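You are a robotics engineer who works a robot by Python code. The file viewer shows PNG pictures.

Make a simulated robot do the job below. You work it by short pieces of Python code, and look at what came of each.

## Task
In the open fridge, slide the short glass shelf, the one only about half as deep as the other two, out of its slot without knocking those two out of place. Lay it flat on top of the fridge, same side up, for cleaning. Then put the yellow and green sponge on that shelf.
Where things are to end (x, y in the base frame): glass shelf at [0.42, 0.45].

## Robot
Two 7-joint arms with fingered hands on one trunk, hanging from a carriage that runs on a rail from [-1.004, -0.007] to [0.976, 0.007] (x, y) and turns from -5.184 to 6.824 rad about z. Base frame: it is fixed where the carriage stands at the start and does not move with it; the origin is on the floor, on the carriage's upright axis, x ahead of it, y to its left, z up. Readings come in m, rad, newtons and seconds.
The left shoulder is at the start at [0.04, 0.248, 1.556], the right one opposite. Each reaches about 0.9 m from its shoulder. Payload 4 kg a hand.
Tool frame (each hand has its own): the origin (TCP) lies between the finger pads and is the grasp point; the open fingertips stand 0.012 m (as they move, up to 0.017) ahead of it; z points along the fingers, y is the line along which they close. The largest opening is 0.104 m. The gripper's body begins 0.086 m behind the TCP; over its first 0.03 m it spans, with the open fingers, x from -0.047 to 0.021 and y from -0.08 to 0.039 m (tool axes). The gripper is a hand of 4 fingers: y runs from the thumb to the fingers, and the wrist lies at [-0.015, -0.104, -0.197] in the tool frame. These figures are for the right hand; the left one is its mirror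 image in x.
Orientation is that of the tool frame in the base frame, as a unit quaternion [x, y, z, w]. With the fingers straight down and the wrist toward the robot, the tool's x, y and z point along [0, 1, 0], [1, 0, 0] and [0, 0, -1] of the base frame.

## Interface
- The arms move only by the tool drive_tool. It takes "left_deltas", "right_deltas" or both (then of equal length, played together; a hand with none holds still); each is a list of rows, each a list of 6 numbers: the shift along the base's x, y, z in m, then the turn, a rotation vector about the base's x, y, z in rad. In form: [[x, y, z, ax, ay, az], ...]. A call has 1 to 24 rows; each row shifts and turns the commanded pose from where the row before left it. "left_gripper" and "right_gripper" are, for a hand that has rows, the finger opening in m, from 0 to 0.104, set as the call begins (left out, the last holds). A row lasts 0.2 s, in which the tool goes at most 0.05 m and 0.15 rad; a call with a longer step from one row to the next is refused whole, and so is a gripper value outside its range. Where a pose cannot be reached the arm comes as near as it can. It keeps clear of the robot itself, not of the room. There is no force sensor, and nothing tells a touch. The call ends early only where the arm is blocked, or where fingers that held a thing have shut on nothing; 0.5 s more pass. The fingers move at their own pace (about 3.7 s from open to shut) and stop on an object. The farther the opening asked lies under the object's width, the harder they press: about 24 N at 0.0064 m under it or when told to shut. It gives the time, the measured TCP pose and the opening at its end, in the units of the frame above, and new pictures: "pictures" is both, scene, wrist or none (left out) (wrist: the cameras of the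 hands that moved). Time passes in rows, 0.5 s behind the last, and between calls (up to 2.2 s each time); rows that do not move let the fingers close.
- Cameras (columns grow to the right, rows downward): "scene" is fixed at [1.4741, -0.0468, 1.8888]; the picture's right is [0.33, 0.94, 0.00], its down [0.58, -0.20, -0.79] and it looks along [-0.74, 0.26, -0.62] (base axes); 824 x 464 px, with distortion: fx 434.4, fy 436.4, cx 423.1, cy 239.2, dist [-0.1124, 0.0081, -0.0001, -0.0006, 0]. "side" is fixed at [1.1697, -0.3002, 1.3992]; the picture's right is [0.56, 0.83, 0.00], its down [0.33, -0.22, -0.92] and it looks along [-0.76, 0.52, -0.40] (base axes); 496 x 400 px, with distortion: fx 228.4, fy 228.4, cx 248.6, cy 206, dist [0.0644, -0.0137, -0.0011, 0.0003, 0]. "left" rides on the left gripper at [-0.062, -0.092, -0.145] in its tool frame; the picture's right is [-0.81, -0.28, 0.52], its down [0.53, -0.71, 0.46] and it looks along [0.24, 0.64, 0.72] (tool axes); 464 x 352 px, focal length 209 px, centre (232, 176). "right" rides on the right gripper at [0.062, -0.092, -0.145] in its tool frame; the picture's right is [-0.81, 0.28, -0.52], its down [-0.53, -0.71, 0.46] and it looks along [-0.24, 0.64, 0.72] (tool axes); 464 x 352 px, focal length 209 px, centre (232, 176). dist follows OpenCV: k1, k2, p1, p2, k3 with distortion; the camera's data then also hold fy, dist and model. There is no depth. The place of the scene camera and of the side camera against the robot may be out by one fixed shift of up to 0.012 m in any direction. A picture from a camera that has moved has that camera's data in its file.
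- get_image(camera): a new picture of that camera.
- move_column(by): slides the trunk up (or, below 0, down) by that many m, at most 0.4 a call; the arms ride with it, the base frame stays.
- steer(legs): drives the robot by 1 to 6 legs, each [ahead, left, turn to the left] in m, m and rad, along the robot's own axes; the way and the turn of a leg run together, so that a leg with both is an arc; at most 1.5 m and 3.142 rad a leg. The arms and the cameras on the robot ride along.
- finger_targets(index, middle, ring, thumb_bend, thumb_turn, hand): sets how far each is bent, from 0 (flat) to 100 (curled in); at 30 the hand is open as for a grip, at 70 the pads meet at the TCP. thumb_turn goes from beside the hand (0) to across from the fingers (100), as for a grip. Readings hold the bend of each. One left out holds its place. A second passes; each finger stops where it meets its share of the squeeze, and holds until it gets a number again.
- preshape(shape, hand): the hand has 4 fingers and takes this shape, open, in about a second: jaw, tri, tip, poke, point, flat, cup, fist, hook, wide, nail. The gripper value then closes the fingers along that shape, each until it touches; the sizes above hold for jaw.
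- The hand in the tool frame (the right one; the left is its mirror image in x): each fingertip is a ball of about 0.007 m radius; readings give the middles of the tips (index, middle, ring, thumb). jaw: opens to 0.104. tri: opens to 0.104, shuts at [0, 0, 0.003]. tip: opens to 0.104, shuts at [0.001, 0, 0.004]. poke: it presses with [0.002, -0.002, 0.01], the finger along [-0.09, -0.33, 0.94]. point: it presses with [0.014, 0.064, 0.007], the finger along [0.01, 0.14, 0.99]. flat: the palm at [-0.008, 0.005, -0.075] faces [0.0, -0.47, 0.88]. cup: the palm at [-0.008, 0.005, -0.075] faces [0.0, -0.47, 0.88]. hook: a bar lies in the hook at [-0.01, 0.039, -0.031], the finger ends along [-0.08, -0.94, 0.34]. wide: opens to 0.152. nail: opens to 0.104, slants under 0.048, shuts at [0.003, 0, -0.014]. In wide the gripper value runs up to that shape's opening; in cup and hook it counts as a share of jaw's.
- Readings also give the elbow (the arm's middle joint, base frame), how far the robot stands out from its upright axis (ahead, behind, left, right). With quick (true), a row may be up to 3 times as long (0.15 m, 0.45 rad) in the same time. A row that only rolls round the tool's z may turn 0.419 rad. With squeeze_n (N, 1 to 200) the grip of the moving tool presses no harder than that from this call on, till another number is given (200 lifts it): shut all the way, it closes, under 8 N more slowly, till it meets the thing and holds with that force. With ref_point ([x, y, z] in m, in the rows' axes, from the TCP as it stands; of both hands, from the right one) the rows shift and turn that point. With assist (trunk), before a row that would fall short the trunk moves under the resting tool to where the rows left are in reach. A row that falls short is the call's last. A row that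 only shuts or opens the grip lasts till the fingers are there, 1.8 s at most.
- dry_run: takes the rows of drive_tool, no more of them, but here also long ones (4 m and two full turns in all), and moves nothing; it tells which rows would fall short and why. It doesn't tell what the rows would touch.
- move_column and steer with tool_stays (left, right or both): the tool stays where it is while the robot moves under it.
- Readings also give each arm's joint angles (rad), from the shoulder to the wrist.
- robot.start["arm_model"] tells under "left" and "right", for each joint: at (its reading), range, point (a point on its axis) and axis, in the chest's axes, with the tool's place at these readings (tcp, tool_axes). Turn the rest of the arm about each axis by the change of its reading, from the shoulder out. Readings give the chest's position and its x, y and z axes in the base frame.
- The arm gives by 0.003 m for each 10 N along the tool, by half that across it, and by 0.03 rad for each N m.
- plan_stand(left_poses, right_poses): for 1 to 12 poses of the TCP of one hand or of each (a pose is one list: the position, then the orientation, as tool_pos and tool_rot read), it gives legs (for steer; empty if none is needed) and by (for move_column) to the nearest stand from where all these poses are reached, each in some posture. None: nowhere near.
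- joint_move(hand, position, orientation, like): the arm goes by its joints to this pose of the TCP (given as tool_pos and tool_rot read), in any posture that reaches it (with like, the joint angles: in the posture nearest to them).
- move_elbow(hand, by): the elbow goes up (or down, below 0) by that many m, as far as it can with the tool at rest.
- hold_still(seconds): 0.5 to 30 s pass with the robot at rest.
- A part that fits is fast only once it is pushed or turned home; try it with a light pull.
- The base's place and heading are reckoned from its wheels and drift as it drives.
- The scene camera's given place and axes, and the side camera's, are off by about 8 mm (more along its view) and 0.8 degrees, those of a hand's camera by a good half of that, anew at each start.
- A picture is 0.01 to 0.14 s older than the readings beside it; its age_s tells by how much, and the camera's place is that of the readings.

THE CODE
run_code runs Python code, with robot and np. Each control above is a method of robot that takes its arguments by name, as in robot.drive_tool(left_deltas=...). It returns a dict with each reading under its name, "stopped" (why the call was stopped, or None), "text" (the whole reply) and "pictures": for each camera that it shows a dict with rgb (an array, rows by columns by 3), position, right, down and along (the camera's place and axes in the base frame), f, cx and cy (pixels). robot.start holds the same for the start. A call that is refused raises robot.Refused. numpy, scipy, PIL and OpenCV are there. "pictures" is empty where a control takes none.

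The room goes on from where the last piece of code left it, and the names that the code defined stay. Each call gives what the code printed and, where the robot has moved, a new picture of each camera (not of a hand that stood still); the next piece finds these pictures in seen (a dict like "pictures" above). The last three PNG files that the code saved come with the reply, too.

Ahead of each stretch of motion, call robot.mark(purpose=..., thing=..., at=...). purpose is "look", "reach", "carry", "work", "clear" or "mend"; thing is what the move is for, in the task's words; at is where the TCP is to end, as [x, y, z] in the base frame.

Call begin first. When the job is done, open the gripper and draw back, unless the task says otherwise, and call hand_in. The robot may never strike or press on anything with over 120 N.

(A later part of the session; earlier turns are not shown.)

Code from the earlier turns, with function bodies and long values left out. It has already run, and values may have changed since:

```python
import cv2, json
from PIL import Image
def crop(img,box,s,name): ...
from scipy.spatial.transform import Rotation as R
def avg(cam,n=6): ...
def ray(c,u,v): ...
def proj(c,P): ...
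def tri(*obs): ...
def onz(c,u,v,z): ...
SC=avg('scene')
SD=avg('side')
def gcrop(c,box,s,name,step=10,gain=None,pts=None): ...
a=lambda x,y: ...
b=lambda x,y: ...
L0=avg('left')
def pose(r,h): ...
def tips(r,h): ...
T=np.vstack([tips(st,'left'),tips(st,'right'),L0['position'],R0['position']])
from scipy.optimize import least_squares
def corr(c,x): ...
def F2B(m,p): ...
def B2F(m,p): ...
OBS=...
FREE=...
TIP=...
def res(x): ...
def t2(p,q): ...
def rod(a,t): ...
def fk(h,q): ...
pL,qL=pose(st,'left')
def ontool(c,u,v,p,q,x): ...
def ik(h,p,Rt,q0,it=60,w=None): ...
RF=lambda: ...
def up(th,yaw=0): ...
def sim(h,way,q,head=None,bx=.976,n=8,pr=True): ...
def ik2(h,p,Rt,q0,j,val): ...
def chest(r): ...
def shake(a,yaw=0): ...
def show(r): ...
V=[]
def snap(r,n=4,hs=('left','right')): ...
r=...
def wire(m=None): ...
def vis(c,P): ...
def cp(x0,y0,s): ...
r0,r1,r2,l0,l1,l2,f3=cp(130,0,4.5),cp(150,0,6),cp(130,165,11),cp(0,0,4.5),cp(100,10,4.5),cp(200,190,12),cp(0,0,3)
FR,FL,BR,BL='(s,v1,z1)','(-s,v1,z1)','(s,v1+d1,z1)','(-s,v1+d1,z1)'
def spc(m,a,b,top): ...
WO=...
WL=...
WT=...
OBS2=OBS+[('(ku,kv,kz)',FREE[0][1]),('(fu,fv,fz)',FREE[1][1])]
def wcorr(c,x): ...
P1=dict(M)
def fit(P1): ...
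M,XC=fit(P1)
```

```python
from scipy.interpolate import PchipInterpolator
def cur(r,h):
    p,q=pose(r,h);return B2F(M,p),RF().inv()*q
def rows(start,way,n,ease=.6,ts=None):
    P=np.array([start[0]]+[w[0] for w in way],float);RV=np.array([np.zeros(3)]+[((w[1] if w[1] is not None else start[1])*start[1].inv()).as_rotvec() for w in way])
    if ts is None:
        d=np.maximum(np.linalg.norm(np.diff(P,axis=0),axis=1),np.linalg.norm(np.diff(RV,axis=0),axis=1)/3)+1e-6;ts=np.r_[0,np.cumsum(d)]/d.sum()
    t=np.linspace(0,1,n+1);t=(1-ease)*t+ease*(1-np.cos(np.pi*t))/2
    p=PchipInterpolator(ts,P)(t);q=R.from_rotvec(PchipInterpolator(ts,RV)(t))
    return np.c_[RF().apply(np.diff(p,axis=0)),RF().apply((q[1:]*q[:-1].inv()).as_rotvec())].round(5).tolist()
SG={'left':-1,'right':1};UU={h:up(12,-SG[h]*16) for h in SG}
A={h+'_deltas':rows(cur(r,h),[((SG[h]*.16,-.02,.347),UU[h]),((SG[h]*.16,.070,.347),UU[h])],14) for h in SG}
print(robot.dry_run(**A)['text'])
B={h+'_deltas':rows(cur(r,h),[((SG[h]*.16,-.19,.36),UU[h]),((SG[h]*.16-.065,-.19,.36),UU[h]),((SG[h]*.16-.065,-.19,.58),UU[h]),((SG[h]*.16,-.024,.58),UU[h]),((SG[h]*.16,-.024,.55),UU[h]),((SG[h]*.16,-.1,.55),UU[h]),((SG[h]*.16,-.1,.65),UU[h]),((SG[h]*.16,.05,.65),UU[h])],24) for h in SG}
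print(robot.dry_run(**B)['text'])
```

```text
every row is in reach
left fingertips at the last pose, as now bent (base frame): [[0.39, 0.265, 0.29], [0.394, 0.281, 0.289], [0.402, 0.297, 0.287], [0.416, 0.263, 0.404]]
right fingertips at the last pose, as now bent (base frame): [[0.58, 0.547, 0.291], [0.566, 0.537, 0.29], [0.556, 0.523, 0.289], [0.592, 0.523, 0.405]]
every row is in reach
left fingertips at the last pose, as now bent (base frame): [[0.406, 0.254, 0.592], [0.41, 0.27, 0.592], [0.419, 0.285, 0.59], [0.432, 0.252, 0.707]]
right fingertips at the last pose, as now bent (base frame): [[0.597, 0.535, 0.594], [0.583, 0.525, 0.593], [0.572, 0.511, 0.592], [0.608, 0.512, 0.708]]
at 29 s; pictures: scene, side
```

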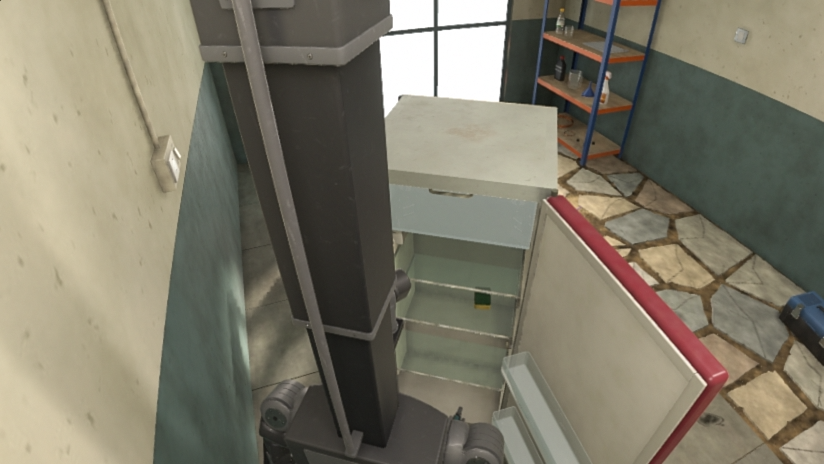

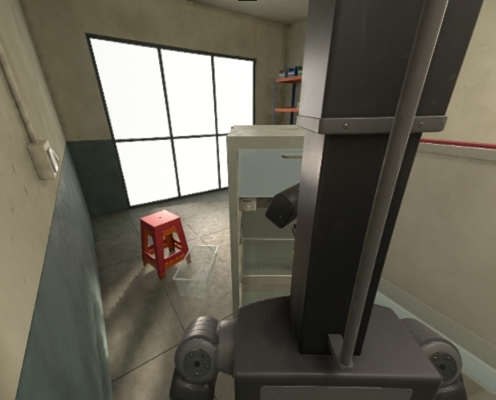

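```python
W=lambda i,h:wcorr(V[i][h],XC[h])
P,e=tri((W(1,'right'),*r1(165,172)),(W(2,'right'),*f3(50,740)));bc=B2F(M,P);print('bin corner',bc,e)
assert bc[0]>.2
GU={'left':-.158,'right':.153}
A={h+'_deltas':rows(cur(r,h),[((GU[h],-.02,.347),UU[h]),((GU[h],.070,.347),UU[h])],13) for h in SG}
robot.mark(purpose="reach",thing="short glass shelf",at=F2B(M,[GU['right'],.07,.347]).round(3).tolist())
r=robot.drive_tool(**A,left_gripper=.04,right_gripper=.04);show(r);_=snap(r)
def both(name='a.png',pts=None,s=2.2):
    ims=[]
    for h in SG:
        c=W(-1,h);P=wire() if pts is None else pts
        gcrop(c,(0,0,464,352),s,'_t.jpg',step=20,pts=vis(c,P));ims.append(np.array(Image.open('_t.jpg')))
    Image.fromarray(np.hstack(ims)).save(name)
both()
for h in SG:print(B2F(M,tips(r,h)))
```

```text
bin corner [ 0.2617 -0.1107  0.4774] [0.0163, 0.0163]
t 32.0 stopped None chest [0.9731, 0.0067, 0.8852] xyh [0.971, 0.0087, 2.552] out [0.638, 0.094, 0.316, 0.347]
left F [-0.1579  0.0689  0.3458] yaw/tilt/roll [16.4 12.1 -0.2] w 0.0387 q [0.387, -0.031, -0.899, 0.803, 2.082, 0.888, 1.848] elbF [-0.27 -0.37  0.59] y -0.0705
right F [0.1535 0.0685 0.3468] yaw/tilt/roll [-16.3  12.2   0.1] w 0.0388 q [0.197, 0.119, -0.567, 1.056, 1.991, 0.677, 1.686] elbF [ 0.21 -0.41  0.57] y 0.3045
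[[-0.1654  0.0764  0.32  ]
 [-0.15    0.0812  0.3198]
 [-0.1335  0.0823  0.319 ]
 [-0.158   0.0658  0.3736]]
[[0.1622 0.0761 0.321 ]
 [0.1457 0.0808 0.3211]
 [0.1289 0.0806 0.3207]
 [0.1536 0.0653 0.3747]]
at 32 s; pictures: scene, right, left, side
```

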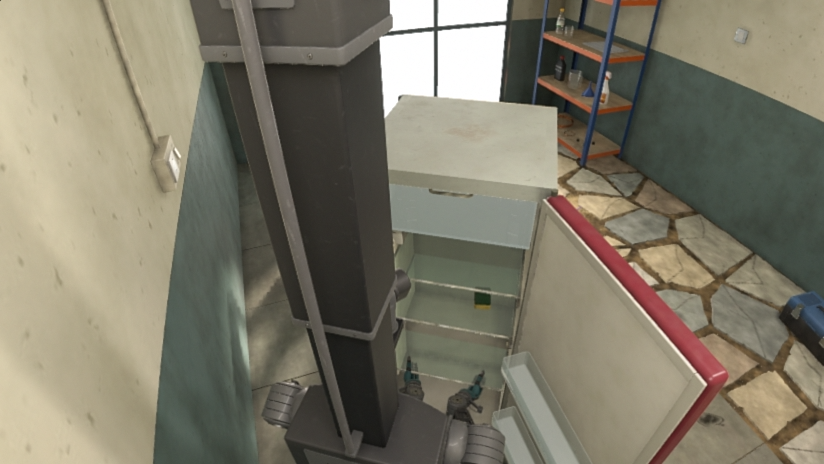

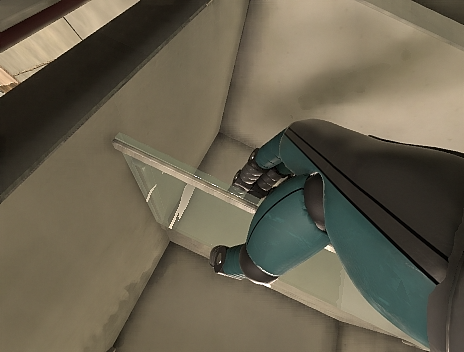

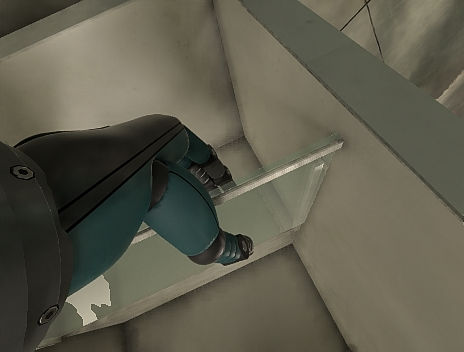

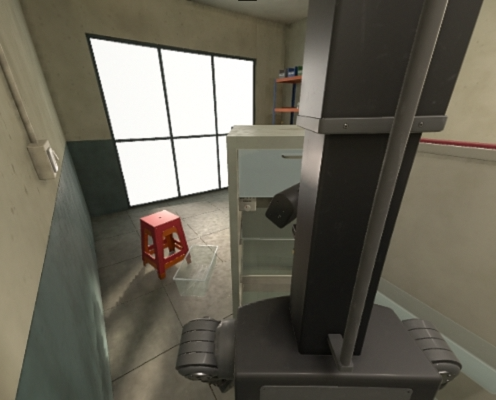

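```python
gcrop(W(3,'right'),(100,110,340,300),5.5,'a1.png',gain=1,pts=vis(W(3,'right'),np.vstack([wire(),tips(r,'right')])))
gcrop(W(3,'left'),(120,110,360,300),5.5,'b1.png',gain=1,pts=vis(W(3,'left'),np.vstack([wire(),tips(r,'left')])))
print(r['text'])
```

```text
time: 32.0
left_tool_pos: [0.4074, 0.2676, 0.3458]
left_tool_rot: [-0.507, -0.372, 0.458, 0.628]
left_gripper_width: 0.0387
left_shape: jaw
left_bend: [54.0, 54.0, 55.0, 55.0, 100.0]
left_fingertips: [[-0.0052, 0.0272, 0.0037], [0.0109, 0.0274, 0.0039], [0.0271, 0.0275, 0.0002], [-0.0009, -0.0278, 0.0029]]
left_joint angles: [0.387, -0.031, -0.899, 0.803, 2.082, 0.888, 1.848]
left_elbow: [0.7041, -0.0705, 0.5943]
right_tool_pos: [0.582, 0.5254, 0.3468]
right_tool_rot: [-0.591, -0.213, 0.265, 0.732]
right_gripper_width: 0.0388
right_shape: jaw
right_bend: [55.0, 55.0, 55.0, 55.0, 100.0]
right_fingertips: [[0.0063, 0.0273, 0.0041], [-0.0109, 0.0272, 0.004], [-0.027, 0.0265, -0.0009], [0.001, -0.0279, 0.0029]]
right_joint angles: [0.197, 0.119, -0.567, 1.056, 1.991, 0.677, 1.686]
right_elbow: [1.0161, 0.3045, 0.5697]
left joints allow a turn about the tool's z of: [0.349, -0.698]
right joints allow a turn about the tool's z of: [0.524, -0.698]
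trunk travel left (down, up): [-0.008, 0.755]
robot x, y, heading: [0.971, 0.0087, 2.552]
stands out: [0.638, 0.094, 0.316, 0.347]
chest position: [0.9731, 0.0067, 0.8852]
chest axes: [[-0.831, 0.5562, -0.0002], [-0.5562, -0.831, 0.0001], [-0.0001, 0.0001, 1.0]]
at 32 s; pictures: a1.png, b1.png
```

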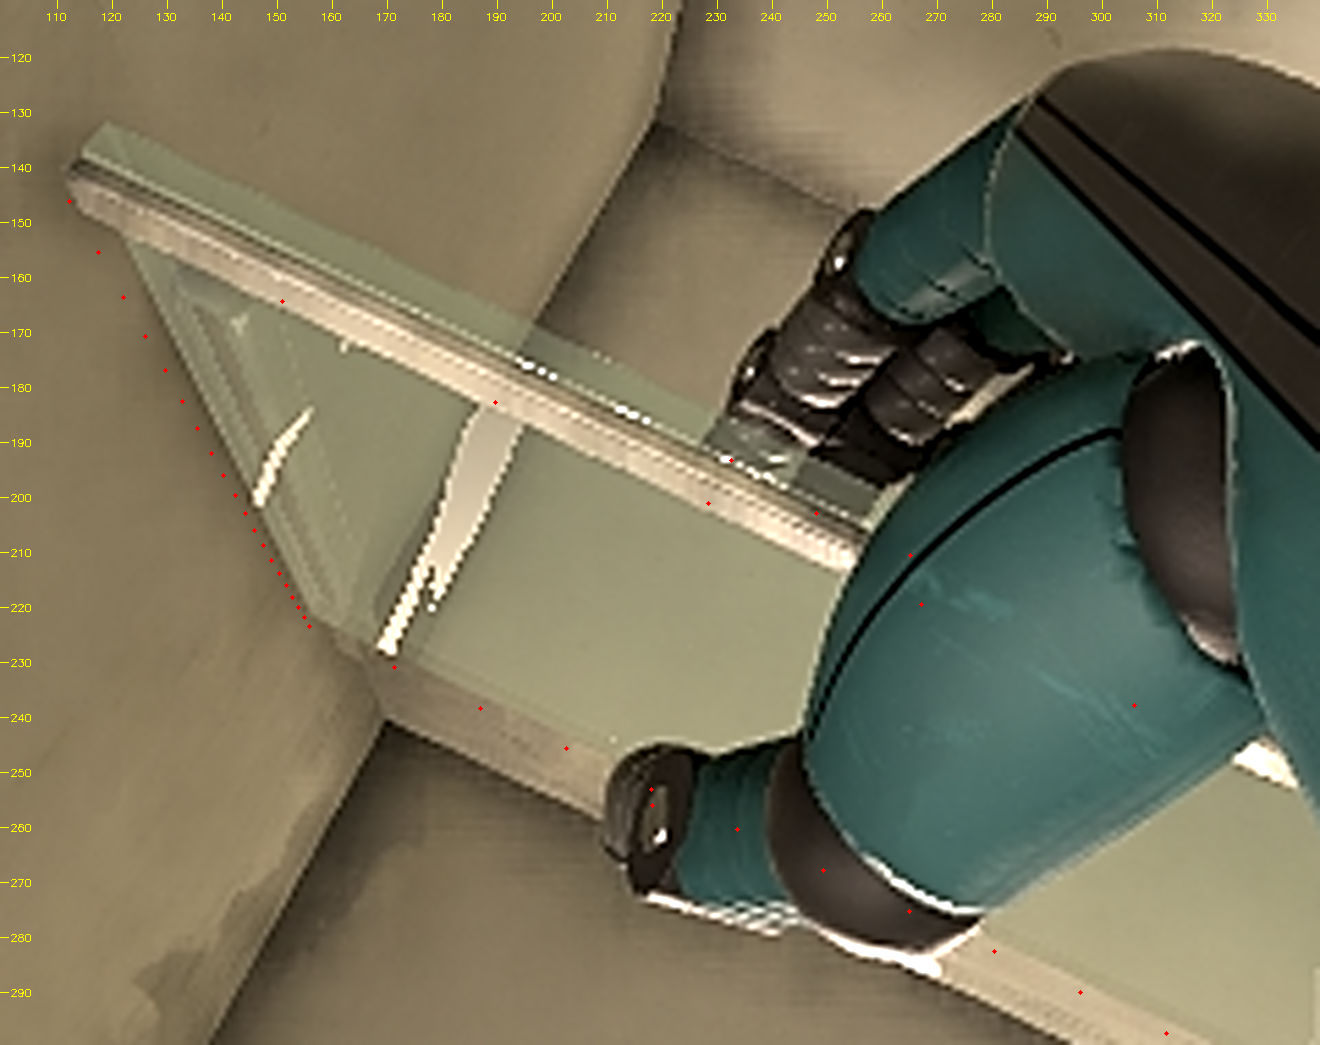

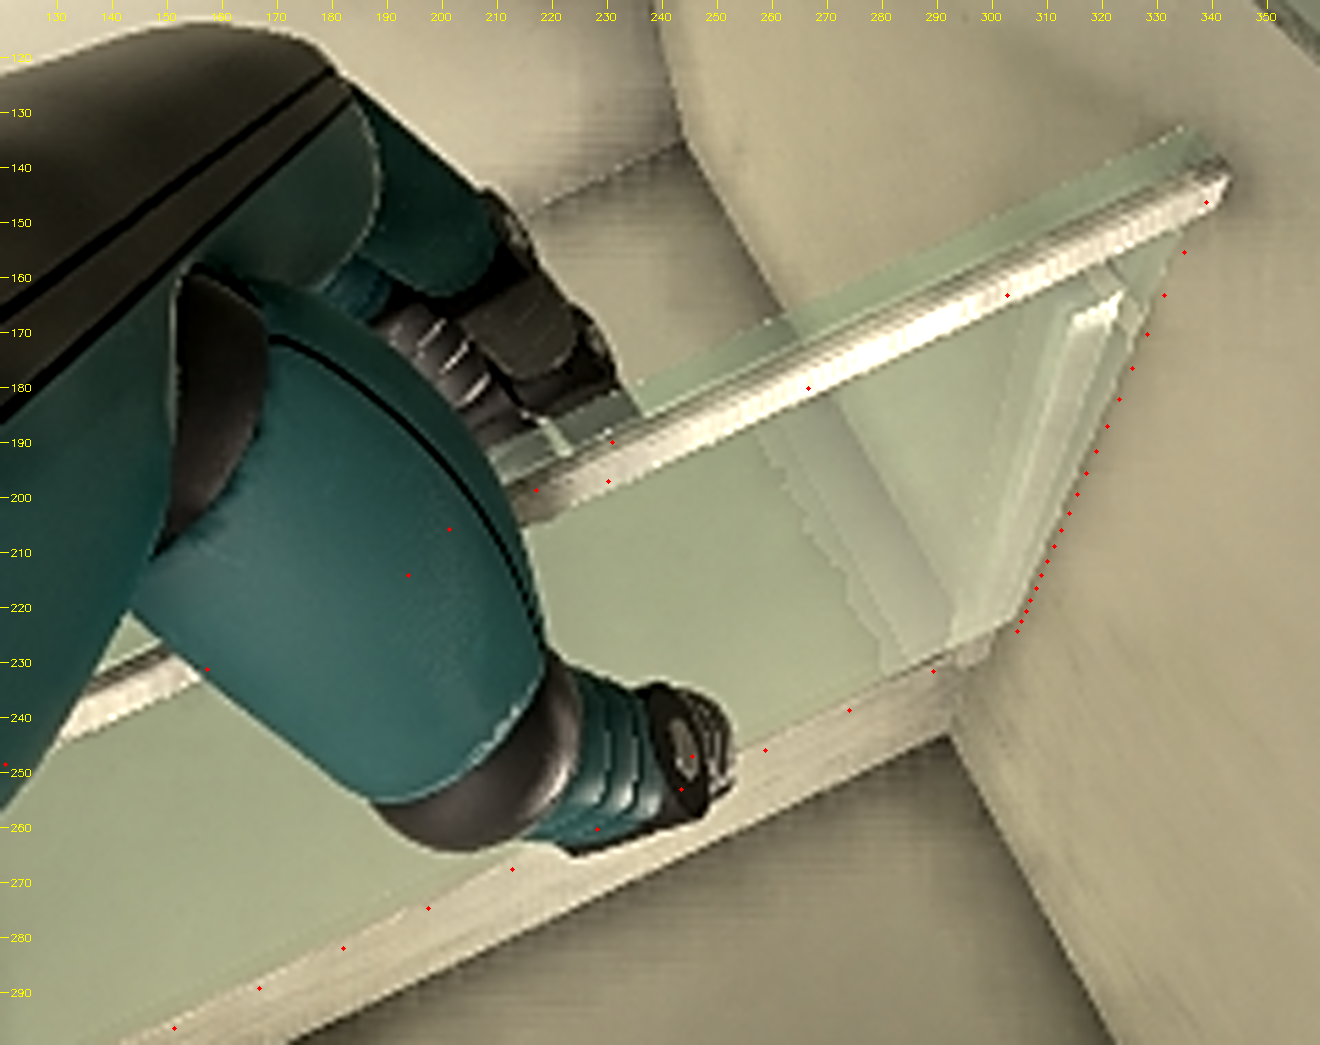

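```python
sc,sdc,lc=corr(SC,XC['scene']),corr(SD,XC['side']),wcorr(L0,XC['left'])
for nm,a,b in [('mcp',(286.8,160),(209,248)),('meta',(288.3,154),(185,215)),('base',(290,148),(168,190)),('ip',(284.7,168),(243,279))]:
    P,e=tri((sdc,*a),(lc,*b));print(nm,qL.inv().apply(P-pL),e,np.linalg.norm(P-lc['position']))
for th in (20,24):
    A={h+'_deltas':rows(cur(r,h),[((GU[h],.072,.3465),up(th,-SG[h]*16))],4) for h in SG}
    print(robot.dry_run(**A)['text'][:60])
for h,sg in SG.items():
    U=up(22,-sg*16);u=GU[h]
    way=[('grasp',(u,.072,.347),U,.885),('out',(u,-.185,.35),U,.885),('left',(u-.07,-.185,.35),U,.885),('up2',(u-.07,-.185,1.335),U,1.64),('lay',(u,-.02,1.305),U,1.64),('back',(u,-.1,1.305),U,1.64),('push',(u,.05,1.38),up(10,-sg*16),1.64)]
    sim(h,way,r[h+'_joint angles'],bx=.973)
```

```text
mcp [-0.0035 -0.0413 -0.0505] [0.0007, 0.0007] 0.1193156814904032
meta [-0.008  -0.0314 -0.0726] [0.0009, 0.0009] 0.10576338666531002
base [-0.0108 -0.0255 -0.0903] [0.0023, 0.0023] 0.09711653380569983
ip [-0.0013 -0.0529 -0.0196] [0.0009, 0.0009] 0.14204384062766232
every row is in reach
left fingertips at the last pose, as n
every row is in reach
left fingertips at the last pose, as n
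l grasp [ 0.48 -0.13 -1.    0.48  1.83  0.94  2.22] err 0.0000 minj6 0.94 elbF [-0.24 -0.34  0.61] y -0.03 wrF [-0.08 -0.14  0.37]
l out [-0.1   0.22 -1.11  1.33  1.73  1.3   2.01] err 0.0000 minj6 1.00 elbF [-0.35 -0.53  0.56] y -0.22 wrF [-0.08 -0.39  0.37]
l left [-0.14  0.39 -1.07  1.46  1.77  1.26  2.05] err 0.0000 minj6 1.26 elbF [-0.41 -0.53  0.58] y -0.27 wrF [-0.15 -0.39  0.37]
l up2 [-0.25  0.59 -0.98  2.28  1.95  1.4   1.44] err 0.0000 minj6 1.27 elbF [-0.47 -0.56  1.36] y -0.34 wrF [-0.15 -0.39  1.36]
l lay [ 0.13  0.24 -0.91  1.78  2.13  1.25  1.38] err 0.0000 minj6 1.25 elbF [-0.36 -0.45  1.32] y -0.19 wrF [-0.08 -0.23  1.33]
l back [-0.03  0.31 -0.98  1.95  2.02  1.34  1.4 ] err 0.0000 minj6 1.26 elbF [-0.38 -0.5   1.32] y -0.23 wrF [-0.08 -0.31  1.33]
l push [ 0.31  0.12 -0.73  1.84  2.51  1.37  0.99] err 0.0000 minj6 1.33 elbF [-0.32 -0.39  1.34] y -0.12 wrF [-0.09 -0.15  1.45]
r grasp [ 0.28  0.09 -0.67  0.83  1.64  0.75  2.1 ] err 0.0000 minj6 0.75 elbF [ 0.2  -0.39  0.58] y 0.31 wrF [ 0.08 -0.14  0.37]
r out [-0.36  0.34 -0.73  1.5   1.54  1.01  2.06] err 0.0000 minj6 0.77 elbF [ 0.28 -0.59  0.58] y 0.26 wrF [ 0.08 -0.39  0.37]
r left [-0.31  0.19 -0.79  1.41  1.49  1.07  2.01] err 0.0000 minj6 1.02 elbF [ 0.23 -0.58  0.57] y 0.22 wrF [ 0.01 -0.39  0.37]
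r up2 [-0.54  0.24 -0.75  2.23  1.73  1.07  1.31] err 0.0000 minj6 1.04 elbF [ 0.25 -0.65  1.35] y 0.20 wrF [ 0.01 -0.39  1.36]
r lay [-0.18  0.23 -0.48  1.95  2.13  0.88  1.2 ] err 0.0000 minj6 0.88 elbF [ 0.25 -0.54  1.32] y 0.27 wrF [ 0.08 -0.23  1.33]
r back [-0.4   0.29 -0.51  2.12  1.99  0.91  1.29] err 0.0000 minj6 0.89 elbF [ 0.27 -0.6   1.34] y 0.25 wrF [ 0.08 -0.31  1.33]
r push [ 0.1   0.15 -0.41  2.    2.61  1.18  0.74] err 0.0000 minj6 0.93 elbF [ 0.23 -0.44  1.32] y 0.30 wrF [ 0.08 -0.15  1.45]
at 32 s; pictures: scene, side
```

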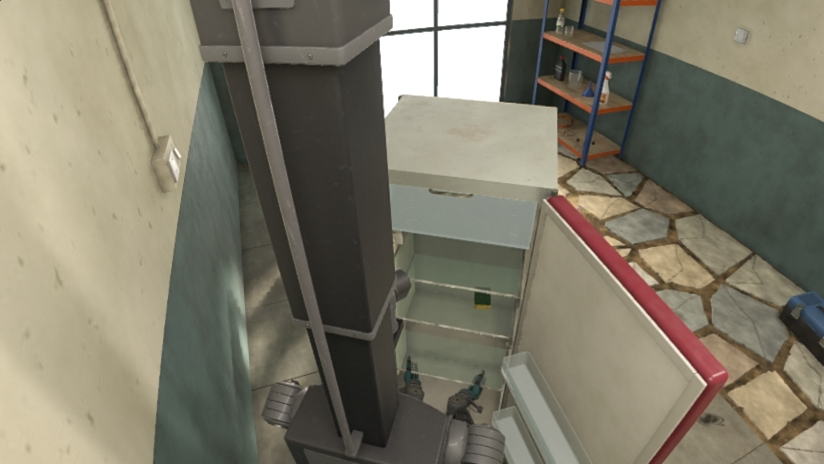

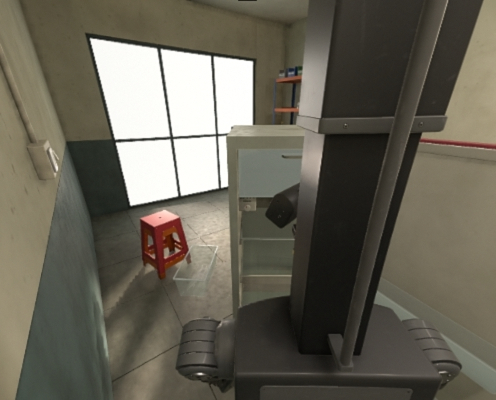

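```python
UU={h:up(22,-SG[h]*16) for h in SG};Z=[[0]*6]
A={h+'_deltas':rows(cur(r,h),[((GU[h],.071,.3462),UU[h])],4)+Z*4 for h in SG}
r=robot.drive_tool(**A,left_gripper=0,right_gripper=0);show(r);_=snap(r)
for h in SG:print(r[h+'_bend'],'\n',B2F(M,tips(r,h)))
```

```text
t 34.0 stopped None chest [0.9731, 0.0069, 0.8852] xyh [0.971, 0.0087, 2.552] out [0.637, 0.094, 0.311, 0.342]
left F [-0.1585  0.0729  0.3446] yaw/tilt/roll [15.7 21.5  0.2] w 0.007 q [0.51, -0.115, -1.131, 0.482, 1.969, 0.962, 2.213] elbF [-0.24 -0.34  0.61] y -0.0292
right F [0.1521 0.0726 0.3449] yaw/tilt/roll [-15.8  21.2   0.1] w 0.0095 q [0.276, 0.101, -0.675, 0.85, 1.676, 0.747, 2.079] elbF [ 0.2  -0.39  0.58] y 0.3088
[71.0, 70.0, 71.0, 65.0, 100.0] 
 [[-0.1644  0.0768  0.3399]
 [-0.15    0.0807  0.3403]
 [-0.1329  0.0815  0.3403]
 [-0.1588  0.0705  0.3547]]
[71.0, 71.0, 70.0, 65.0, 100.0] 
 [[0.1623 0.0751 0.3396]
 [0.1441 0.0794 0.3397]
 [0.1274 0.0816 0.3387]
 [0.1521 0.0707 0.3539]]
at 34 s; pictures: scene, right, left, side
```

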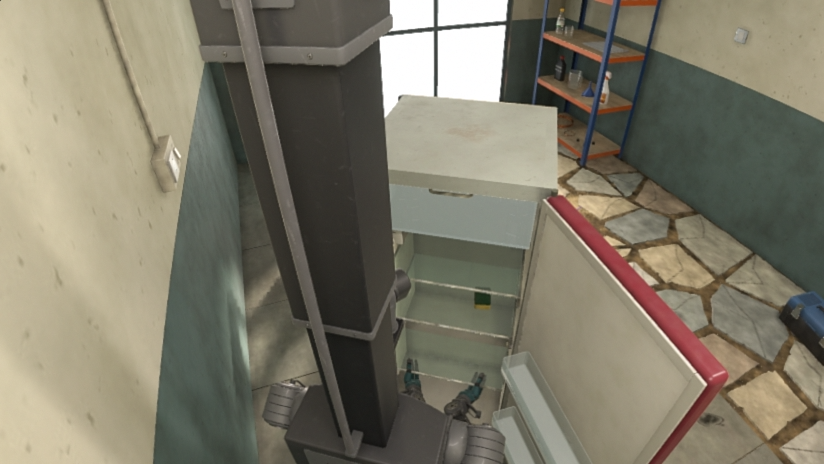

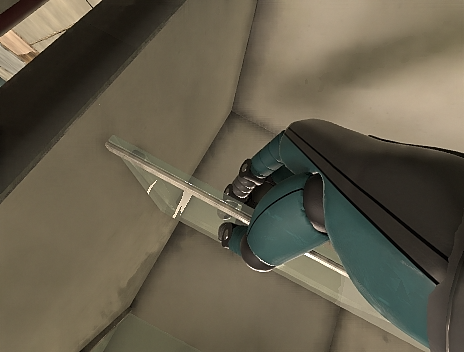

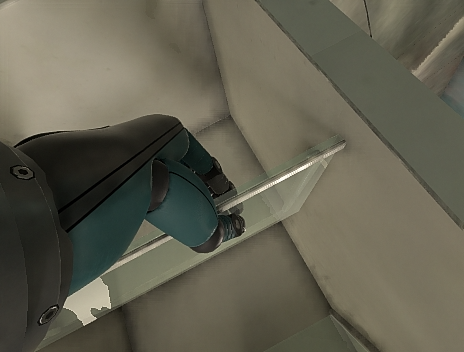

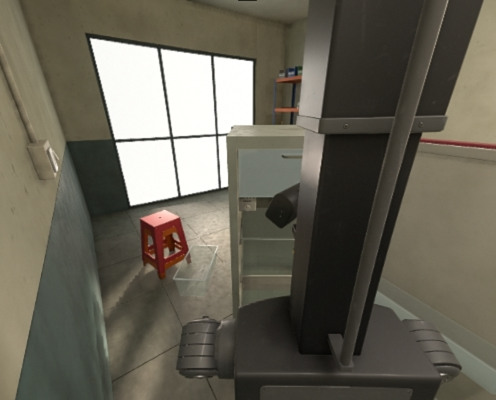

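```python
I=R.identity()
def rel(way,n,**k): return rows((np.zeros(3),I),[(w,None) if len(w)==3 else w for w in way],n,**k)
robot.mark(purpose="work",thing="short glass shelf",at=F2B(M,[GU['right'],-.19,.355]).round(3).tolist())
d=rel([(0,-.025,.007),(0,-.12,.009)],9)
r=robot.drive_tool(left_deltas=d,right_deltas=d);show(r);_=snap(r)
for h in SG:print(r[h+'_bend'],'\n',B2F(M,tips(r,h)))
def diffim(i,j,name):
    ims=[]
    for h,b in(('left',(120,110,360,300)),('right',(95,110,335,300))):
        a_,b_=[V[k][h]['rgb'].mean(2)[b[1]:b[3],b[0]:b[2]] for k in(i,j)];a_=a_/a_.mean()*110;b_=b_/b_.mean()*110
        ims.append(cv2.resize(np.dstack([a_,b_,b_]),None,fx=3.5,fy=3.5,interpolation=cv2.INTER_CUBIC))
    Image.fromarray(np.hstack(ims).clip(0,255).astype('uint8')).save(name)
diffim(4,5,'d.png')
```

```text
t 36.3 stopped None chest [0.9739, 0.0061, 0.885] xyh [0.971, 0.0087, 2.552] out [0.514, 0.094, 0.354, 0.387]
left F [-0.1588 -0.0507  0.3544] yaw/tilt/roll [15.6 21.6  0.4] w 0.0069 q [0.26, 0.168, -1.236, 1.112, 2.04, 1.234, 2.016] elbF [-0.33 -0.41  0.57] y -0.1455
right F [ 0.153  -0.0512  0.3537] yaw/tilt/roll [-15.9  21.3  -0.1] w 0.0092 q [-0.079, 0.243, -0.67, 1.314, 1.691, 0.862, 1.953] elbF [ 0.25 -0.5   0.57] y 0.2858
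[71.0, 70.0, 71.0, 65.0, 100.0] 
 [[-0.1647 -0.0467  0.3497]
 [-0.1502 -0.0425  0.3497]
 [-0.1332 -0.042   0.35  ]
 [-0.1584 -0.0529  0.363 ]]
[70.0, 71.0, 71.0, 65.0, 100.0] 
 [[ 0.163  -0.0484  0.3482]
 [ 0.1449 -0.0444  0.3485]
 [ 0.1283 -0.0422  0.3474]
 [ 0.1529 -0.0532  0.3627]]
at 36 s; pictures: scene, right, left, side, d.png
```

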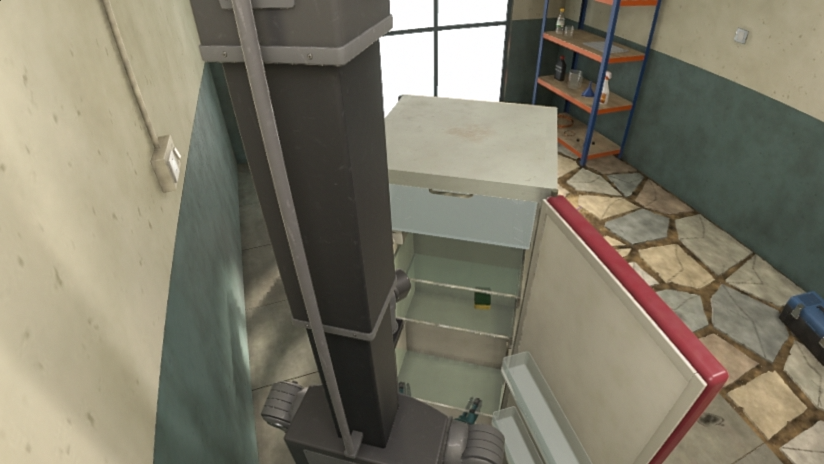

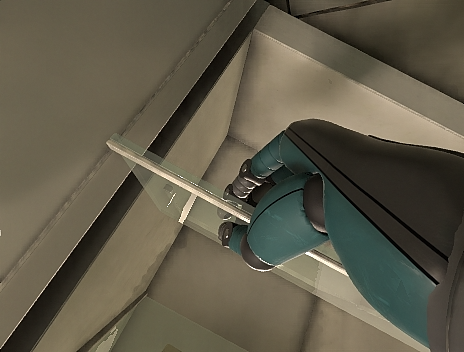

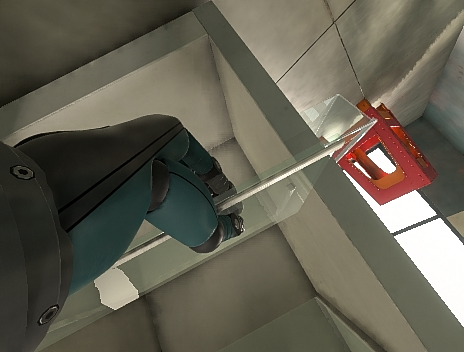

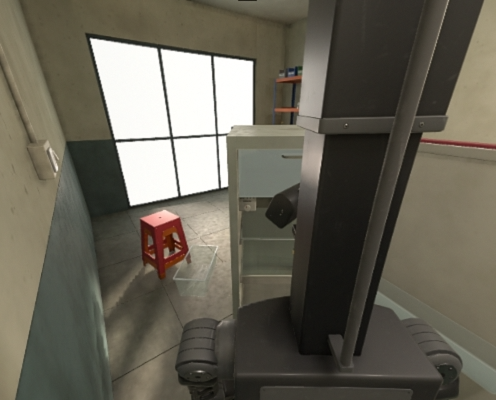

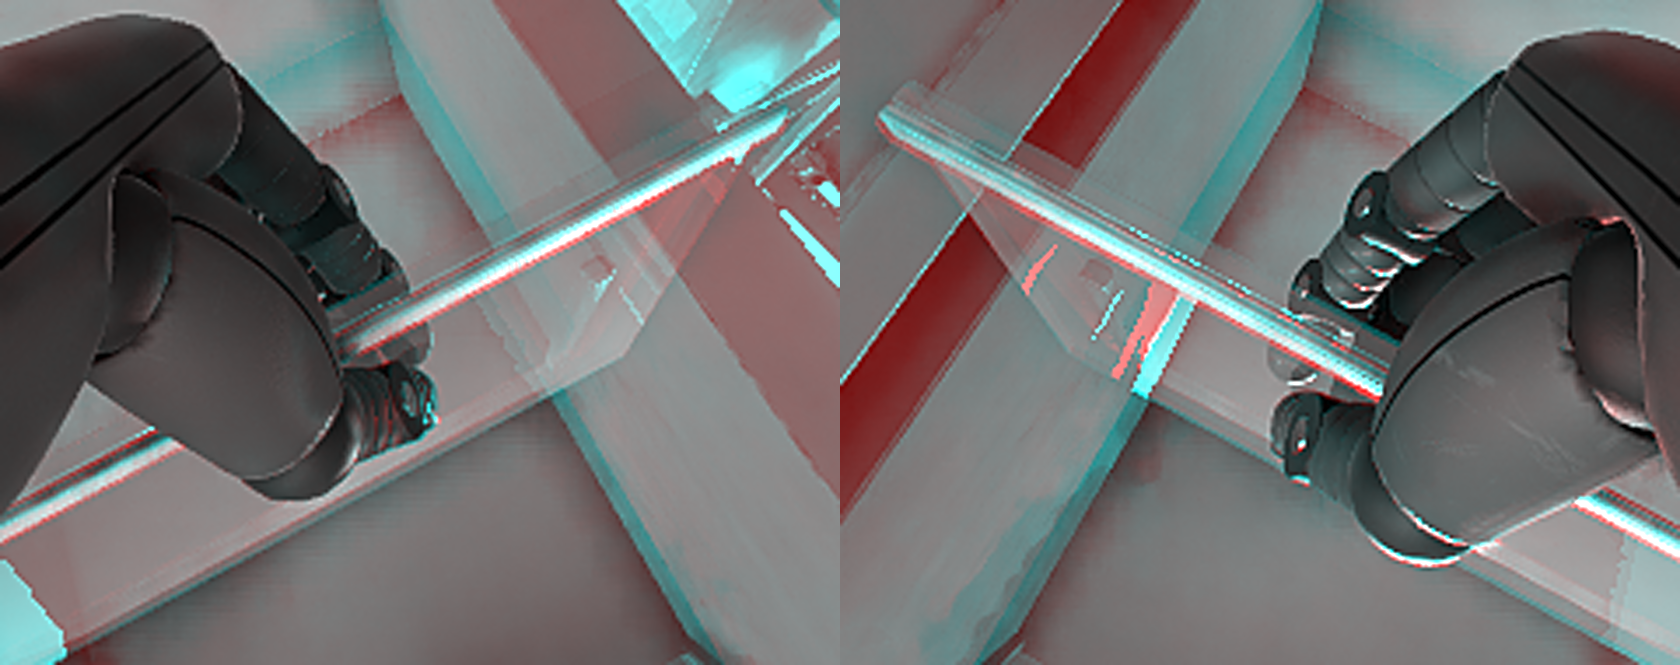

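```python
d=rel([(0,-.122,0),(-.015,-.14,0),(-.078,-.143,0)],12)
r=robot.drive_tool(left_deltas=d,right_deltas=d);show(r);_=snap(r)
diffim(4,6,'d.png')
```

```text
t 39.2 stopped None chest [0.9721, 0.0063, 0.8855] xyh [0.971, 0.0087, 2.552] out [0.372, 0.121, 0.451, 0.367]
left F [-0.2366 -0.1927  0.3553] yaw/tilt/roll [15.9 21.8  0.3] w 0.0065 q [0.017, 0.487, -1.318, 1.497, 1.943, 1.41, 2.082] elbF [-0.43 -0.49  0.59] y -0.2752
right F [ 0.0741 -0.1918  0.3537] yaw/tilt/roll [-16.   21.5  -0.1] w 0.0087 q [-0.314, 0.194, -0.82, 1.431, 1.522, 1.096, 1.988] elbF [ 0.23 -0.58  0.57] y 0.2253
at 39 s; pictures: scene, right, left, side, d.png
```

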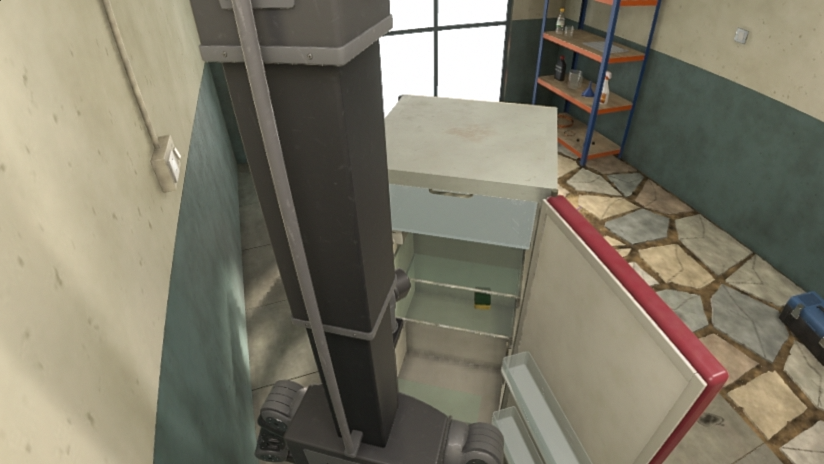

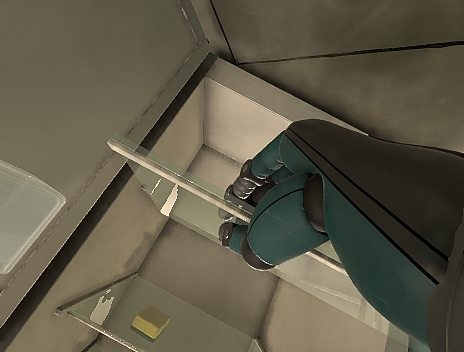

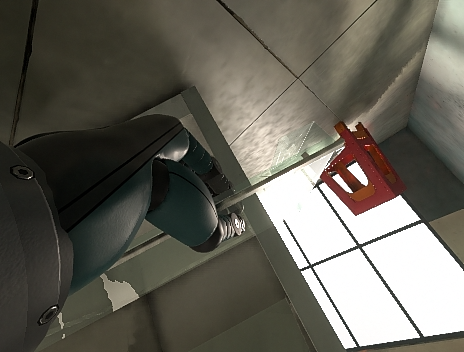

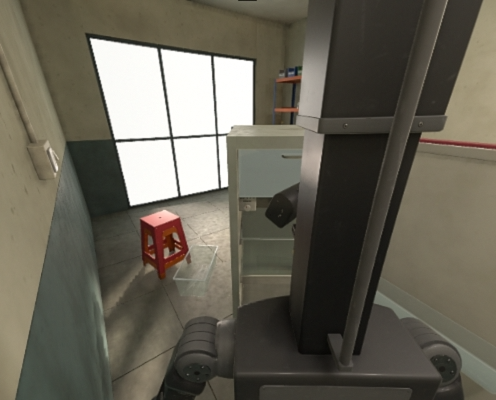

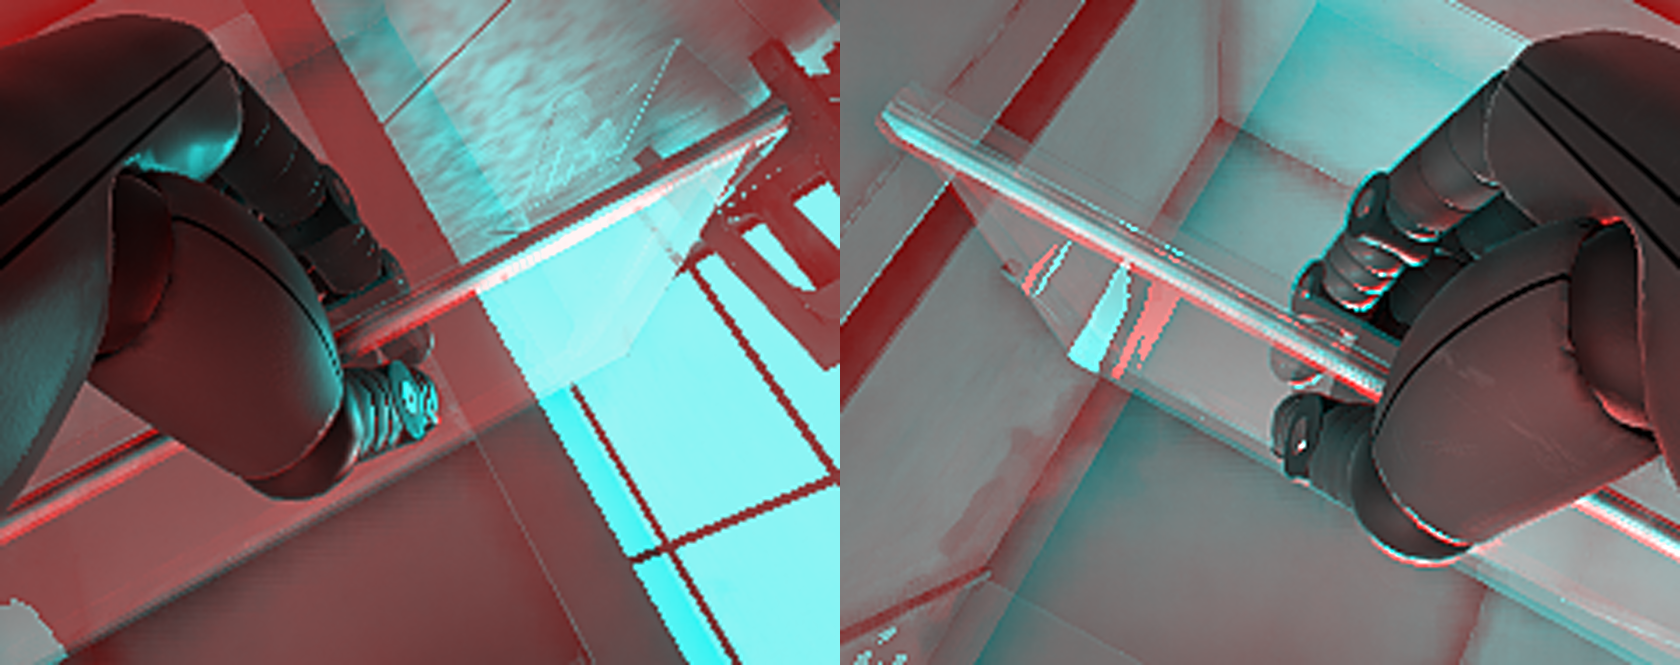

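```python
robot.mark(purpose="carry",thing="short glass shelf",at=F2B(M,[GU['right'],-.022,1.304]).round(3).tolist())
r=robot.move_column(by=.4);show(r)
if not r['stopped'] and min(r['left_gripper_width'],r['right_gripper_width'])>.003:
    r=robot.move_column(by=.352);show(r)
_=snap(r);diffim(4,len(V)-1,'d.png')
```

```text
t 44.7 stopped None chest [0.9711, 0.0066, 1.2857] xyh [0.971, 0.0087, 2.552] out [0.371, 0.121, 0.451, 0.367]
left F [-0.2369 -0.1934  0.7547] yaw/tilt/roll [15.6 21.8  0.2] w 0.0029 q [0.017, 0.487, -1.318, 1.492, 1.936, 1.405, 2.089] elbF [-0.43 -0.49  0.99] y -0.2714
right F [ 0.0744 -0.1917  0.7545] yaw/tilt/roll [-15.7  22.   -0.1] w 0.0058 q [-0.314, 0.192, -0.817, 1.422, 1.506, 1.094, 2.002] elbF [ 0.23 -0.58  0.97] y 0.2267
at 45 s; pictures: scene, right, left, side, d.png
```

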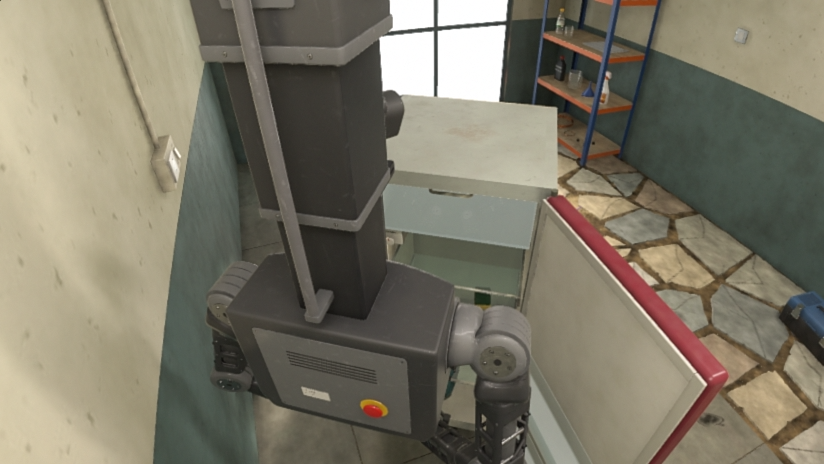

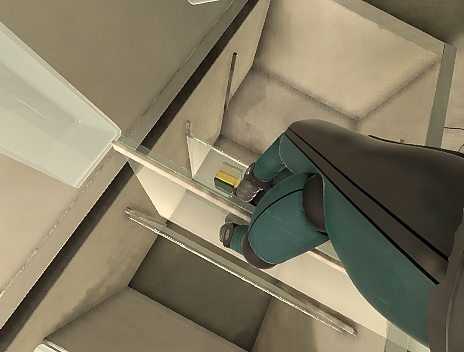

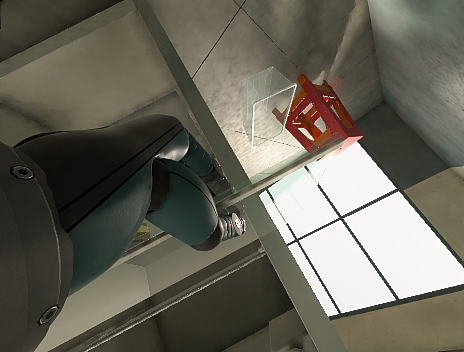

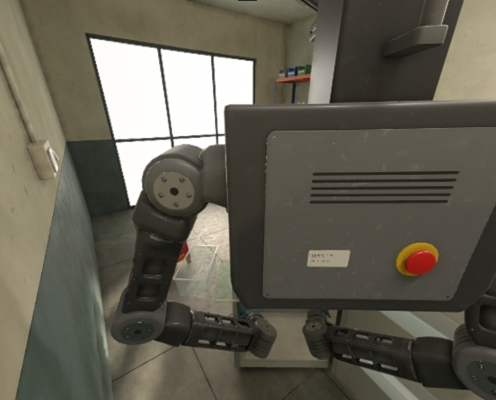

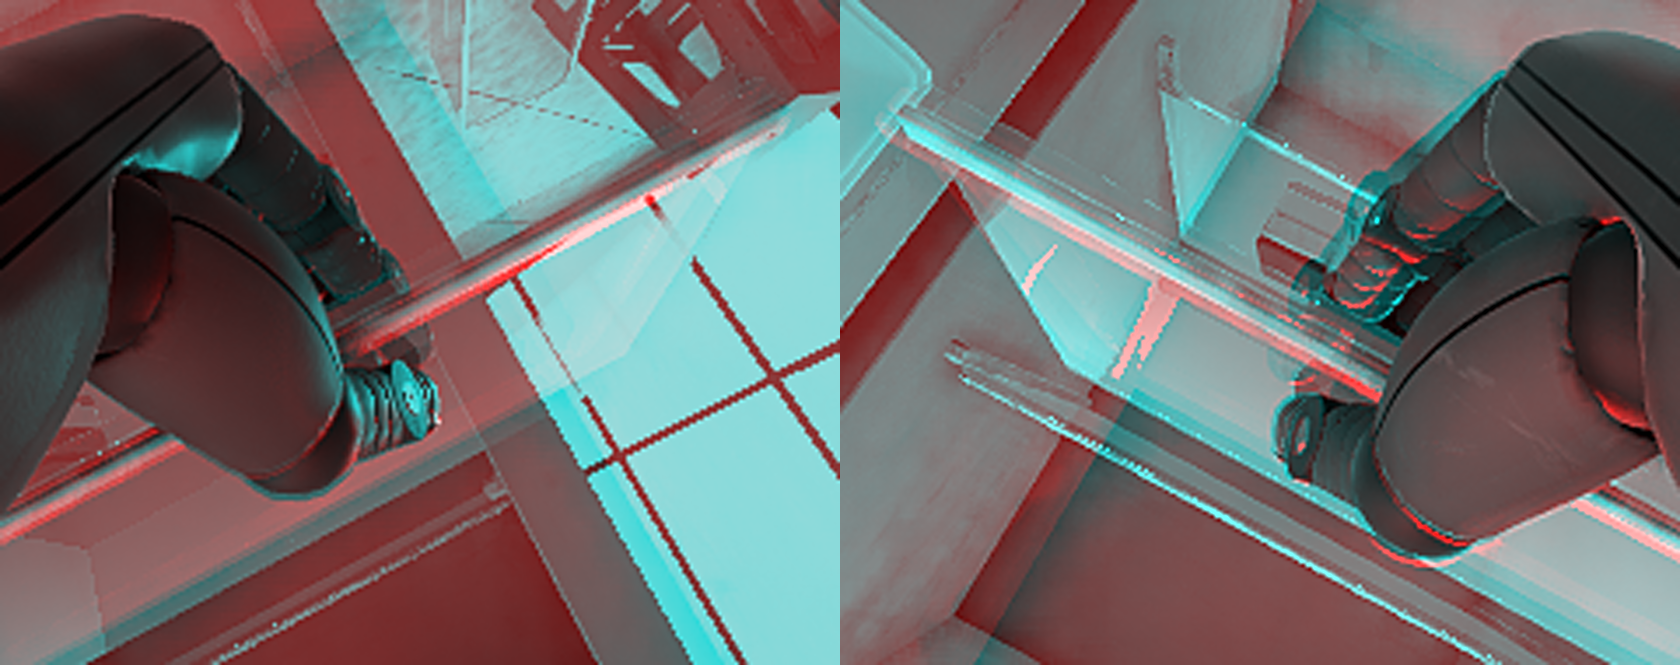

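```python
for k in(4,6,7):
    for h in SG:print(k,h,V[k]['r'][h+'_bend'],V[k]['r'][h+'_fingertips'])
gcrop(W(7,'right'),(95,110,400,350),4.5,'a1.png',gain=1)
gcrop(W(7,'left'),(50,110,365,350),4.5,'b1.png',gain=1)
gcrop(W(4,'right'),(95,110,400,350),4.5,'c1.png',gain=1)
```

```text
4 left [71.0, 70.0, 71.0, 65.0, 100.0] [[-0.0046, 0.0064, 0.0033], [0.0103, 0.0059, 0.0033], [0.027, 0.0044, -0.0003], [-0.001, -0.0102, 0.0016]]
4 right [71.0, 71.0, 70.0, 65.0, 100.0] [[0.0091, 0.0068, 0.0029], [-0.0096, 0.0064, 0.0021], [-0.0262, 0.0065, -0.0005], [0.0005, -0.0091, 0.0015]]
6 left [71.0, 70.0, 71.0, 65.0, 100.0] [[-0.0046, 0.0064, 0.0033], [0.0105, 0.0063, 0.0034], [0.027, 0.0044, -0.0003], [-0.0003, -0.0088, 0.0011]]
6 right [71.0, 71.0, 71.0, 65.0, 100.0] [[0.0081, 0.006, 0.0031], [-0.0096, 0.0064, 0.0021], [-0.0269, 0.0048, -0.0011], [0.0005, -0.0091, 0.0015]]
7 left [71.0, 71.0, 71.0, 66.0, 100.0] [[-0.0057, 0.0056, 0.0043], [0.0104, 0.0059, 0.0025], [0.0283, 0.0033, -0.0016], [0.0003, -0.0092, 0.0023]]
7 right [71.0, 71.0, 71.0, 66.0, 100.0] [[0.0043, 0.0064, 0.0029], [-0.011, 0.0058, 0.0038], [-0.0258, 0.0044, -0.0019], [-0.0003, -0.0092, 0.001]]
at 45 s; pictures: a1.png, b1.png, c1.png
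```

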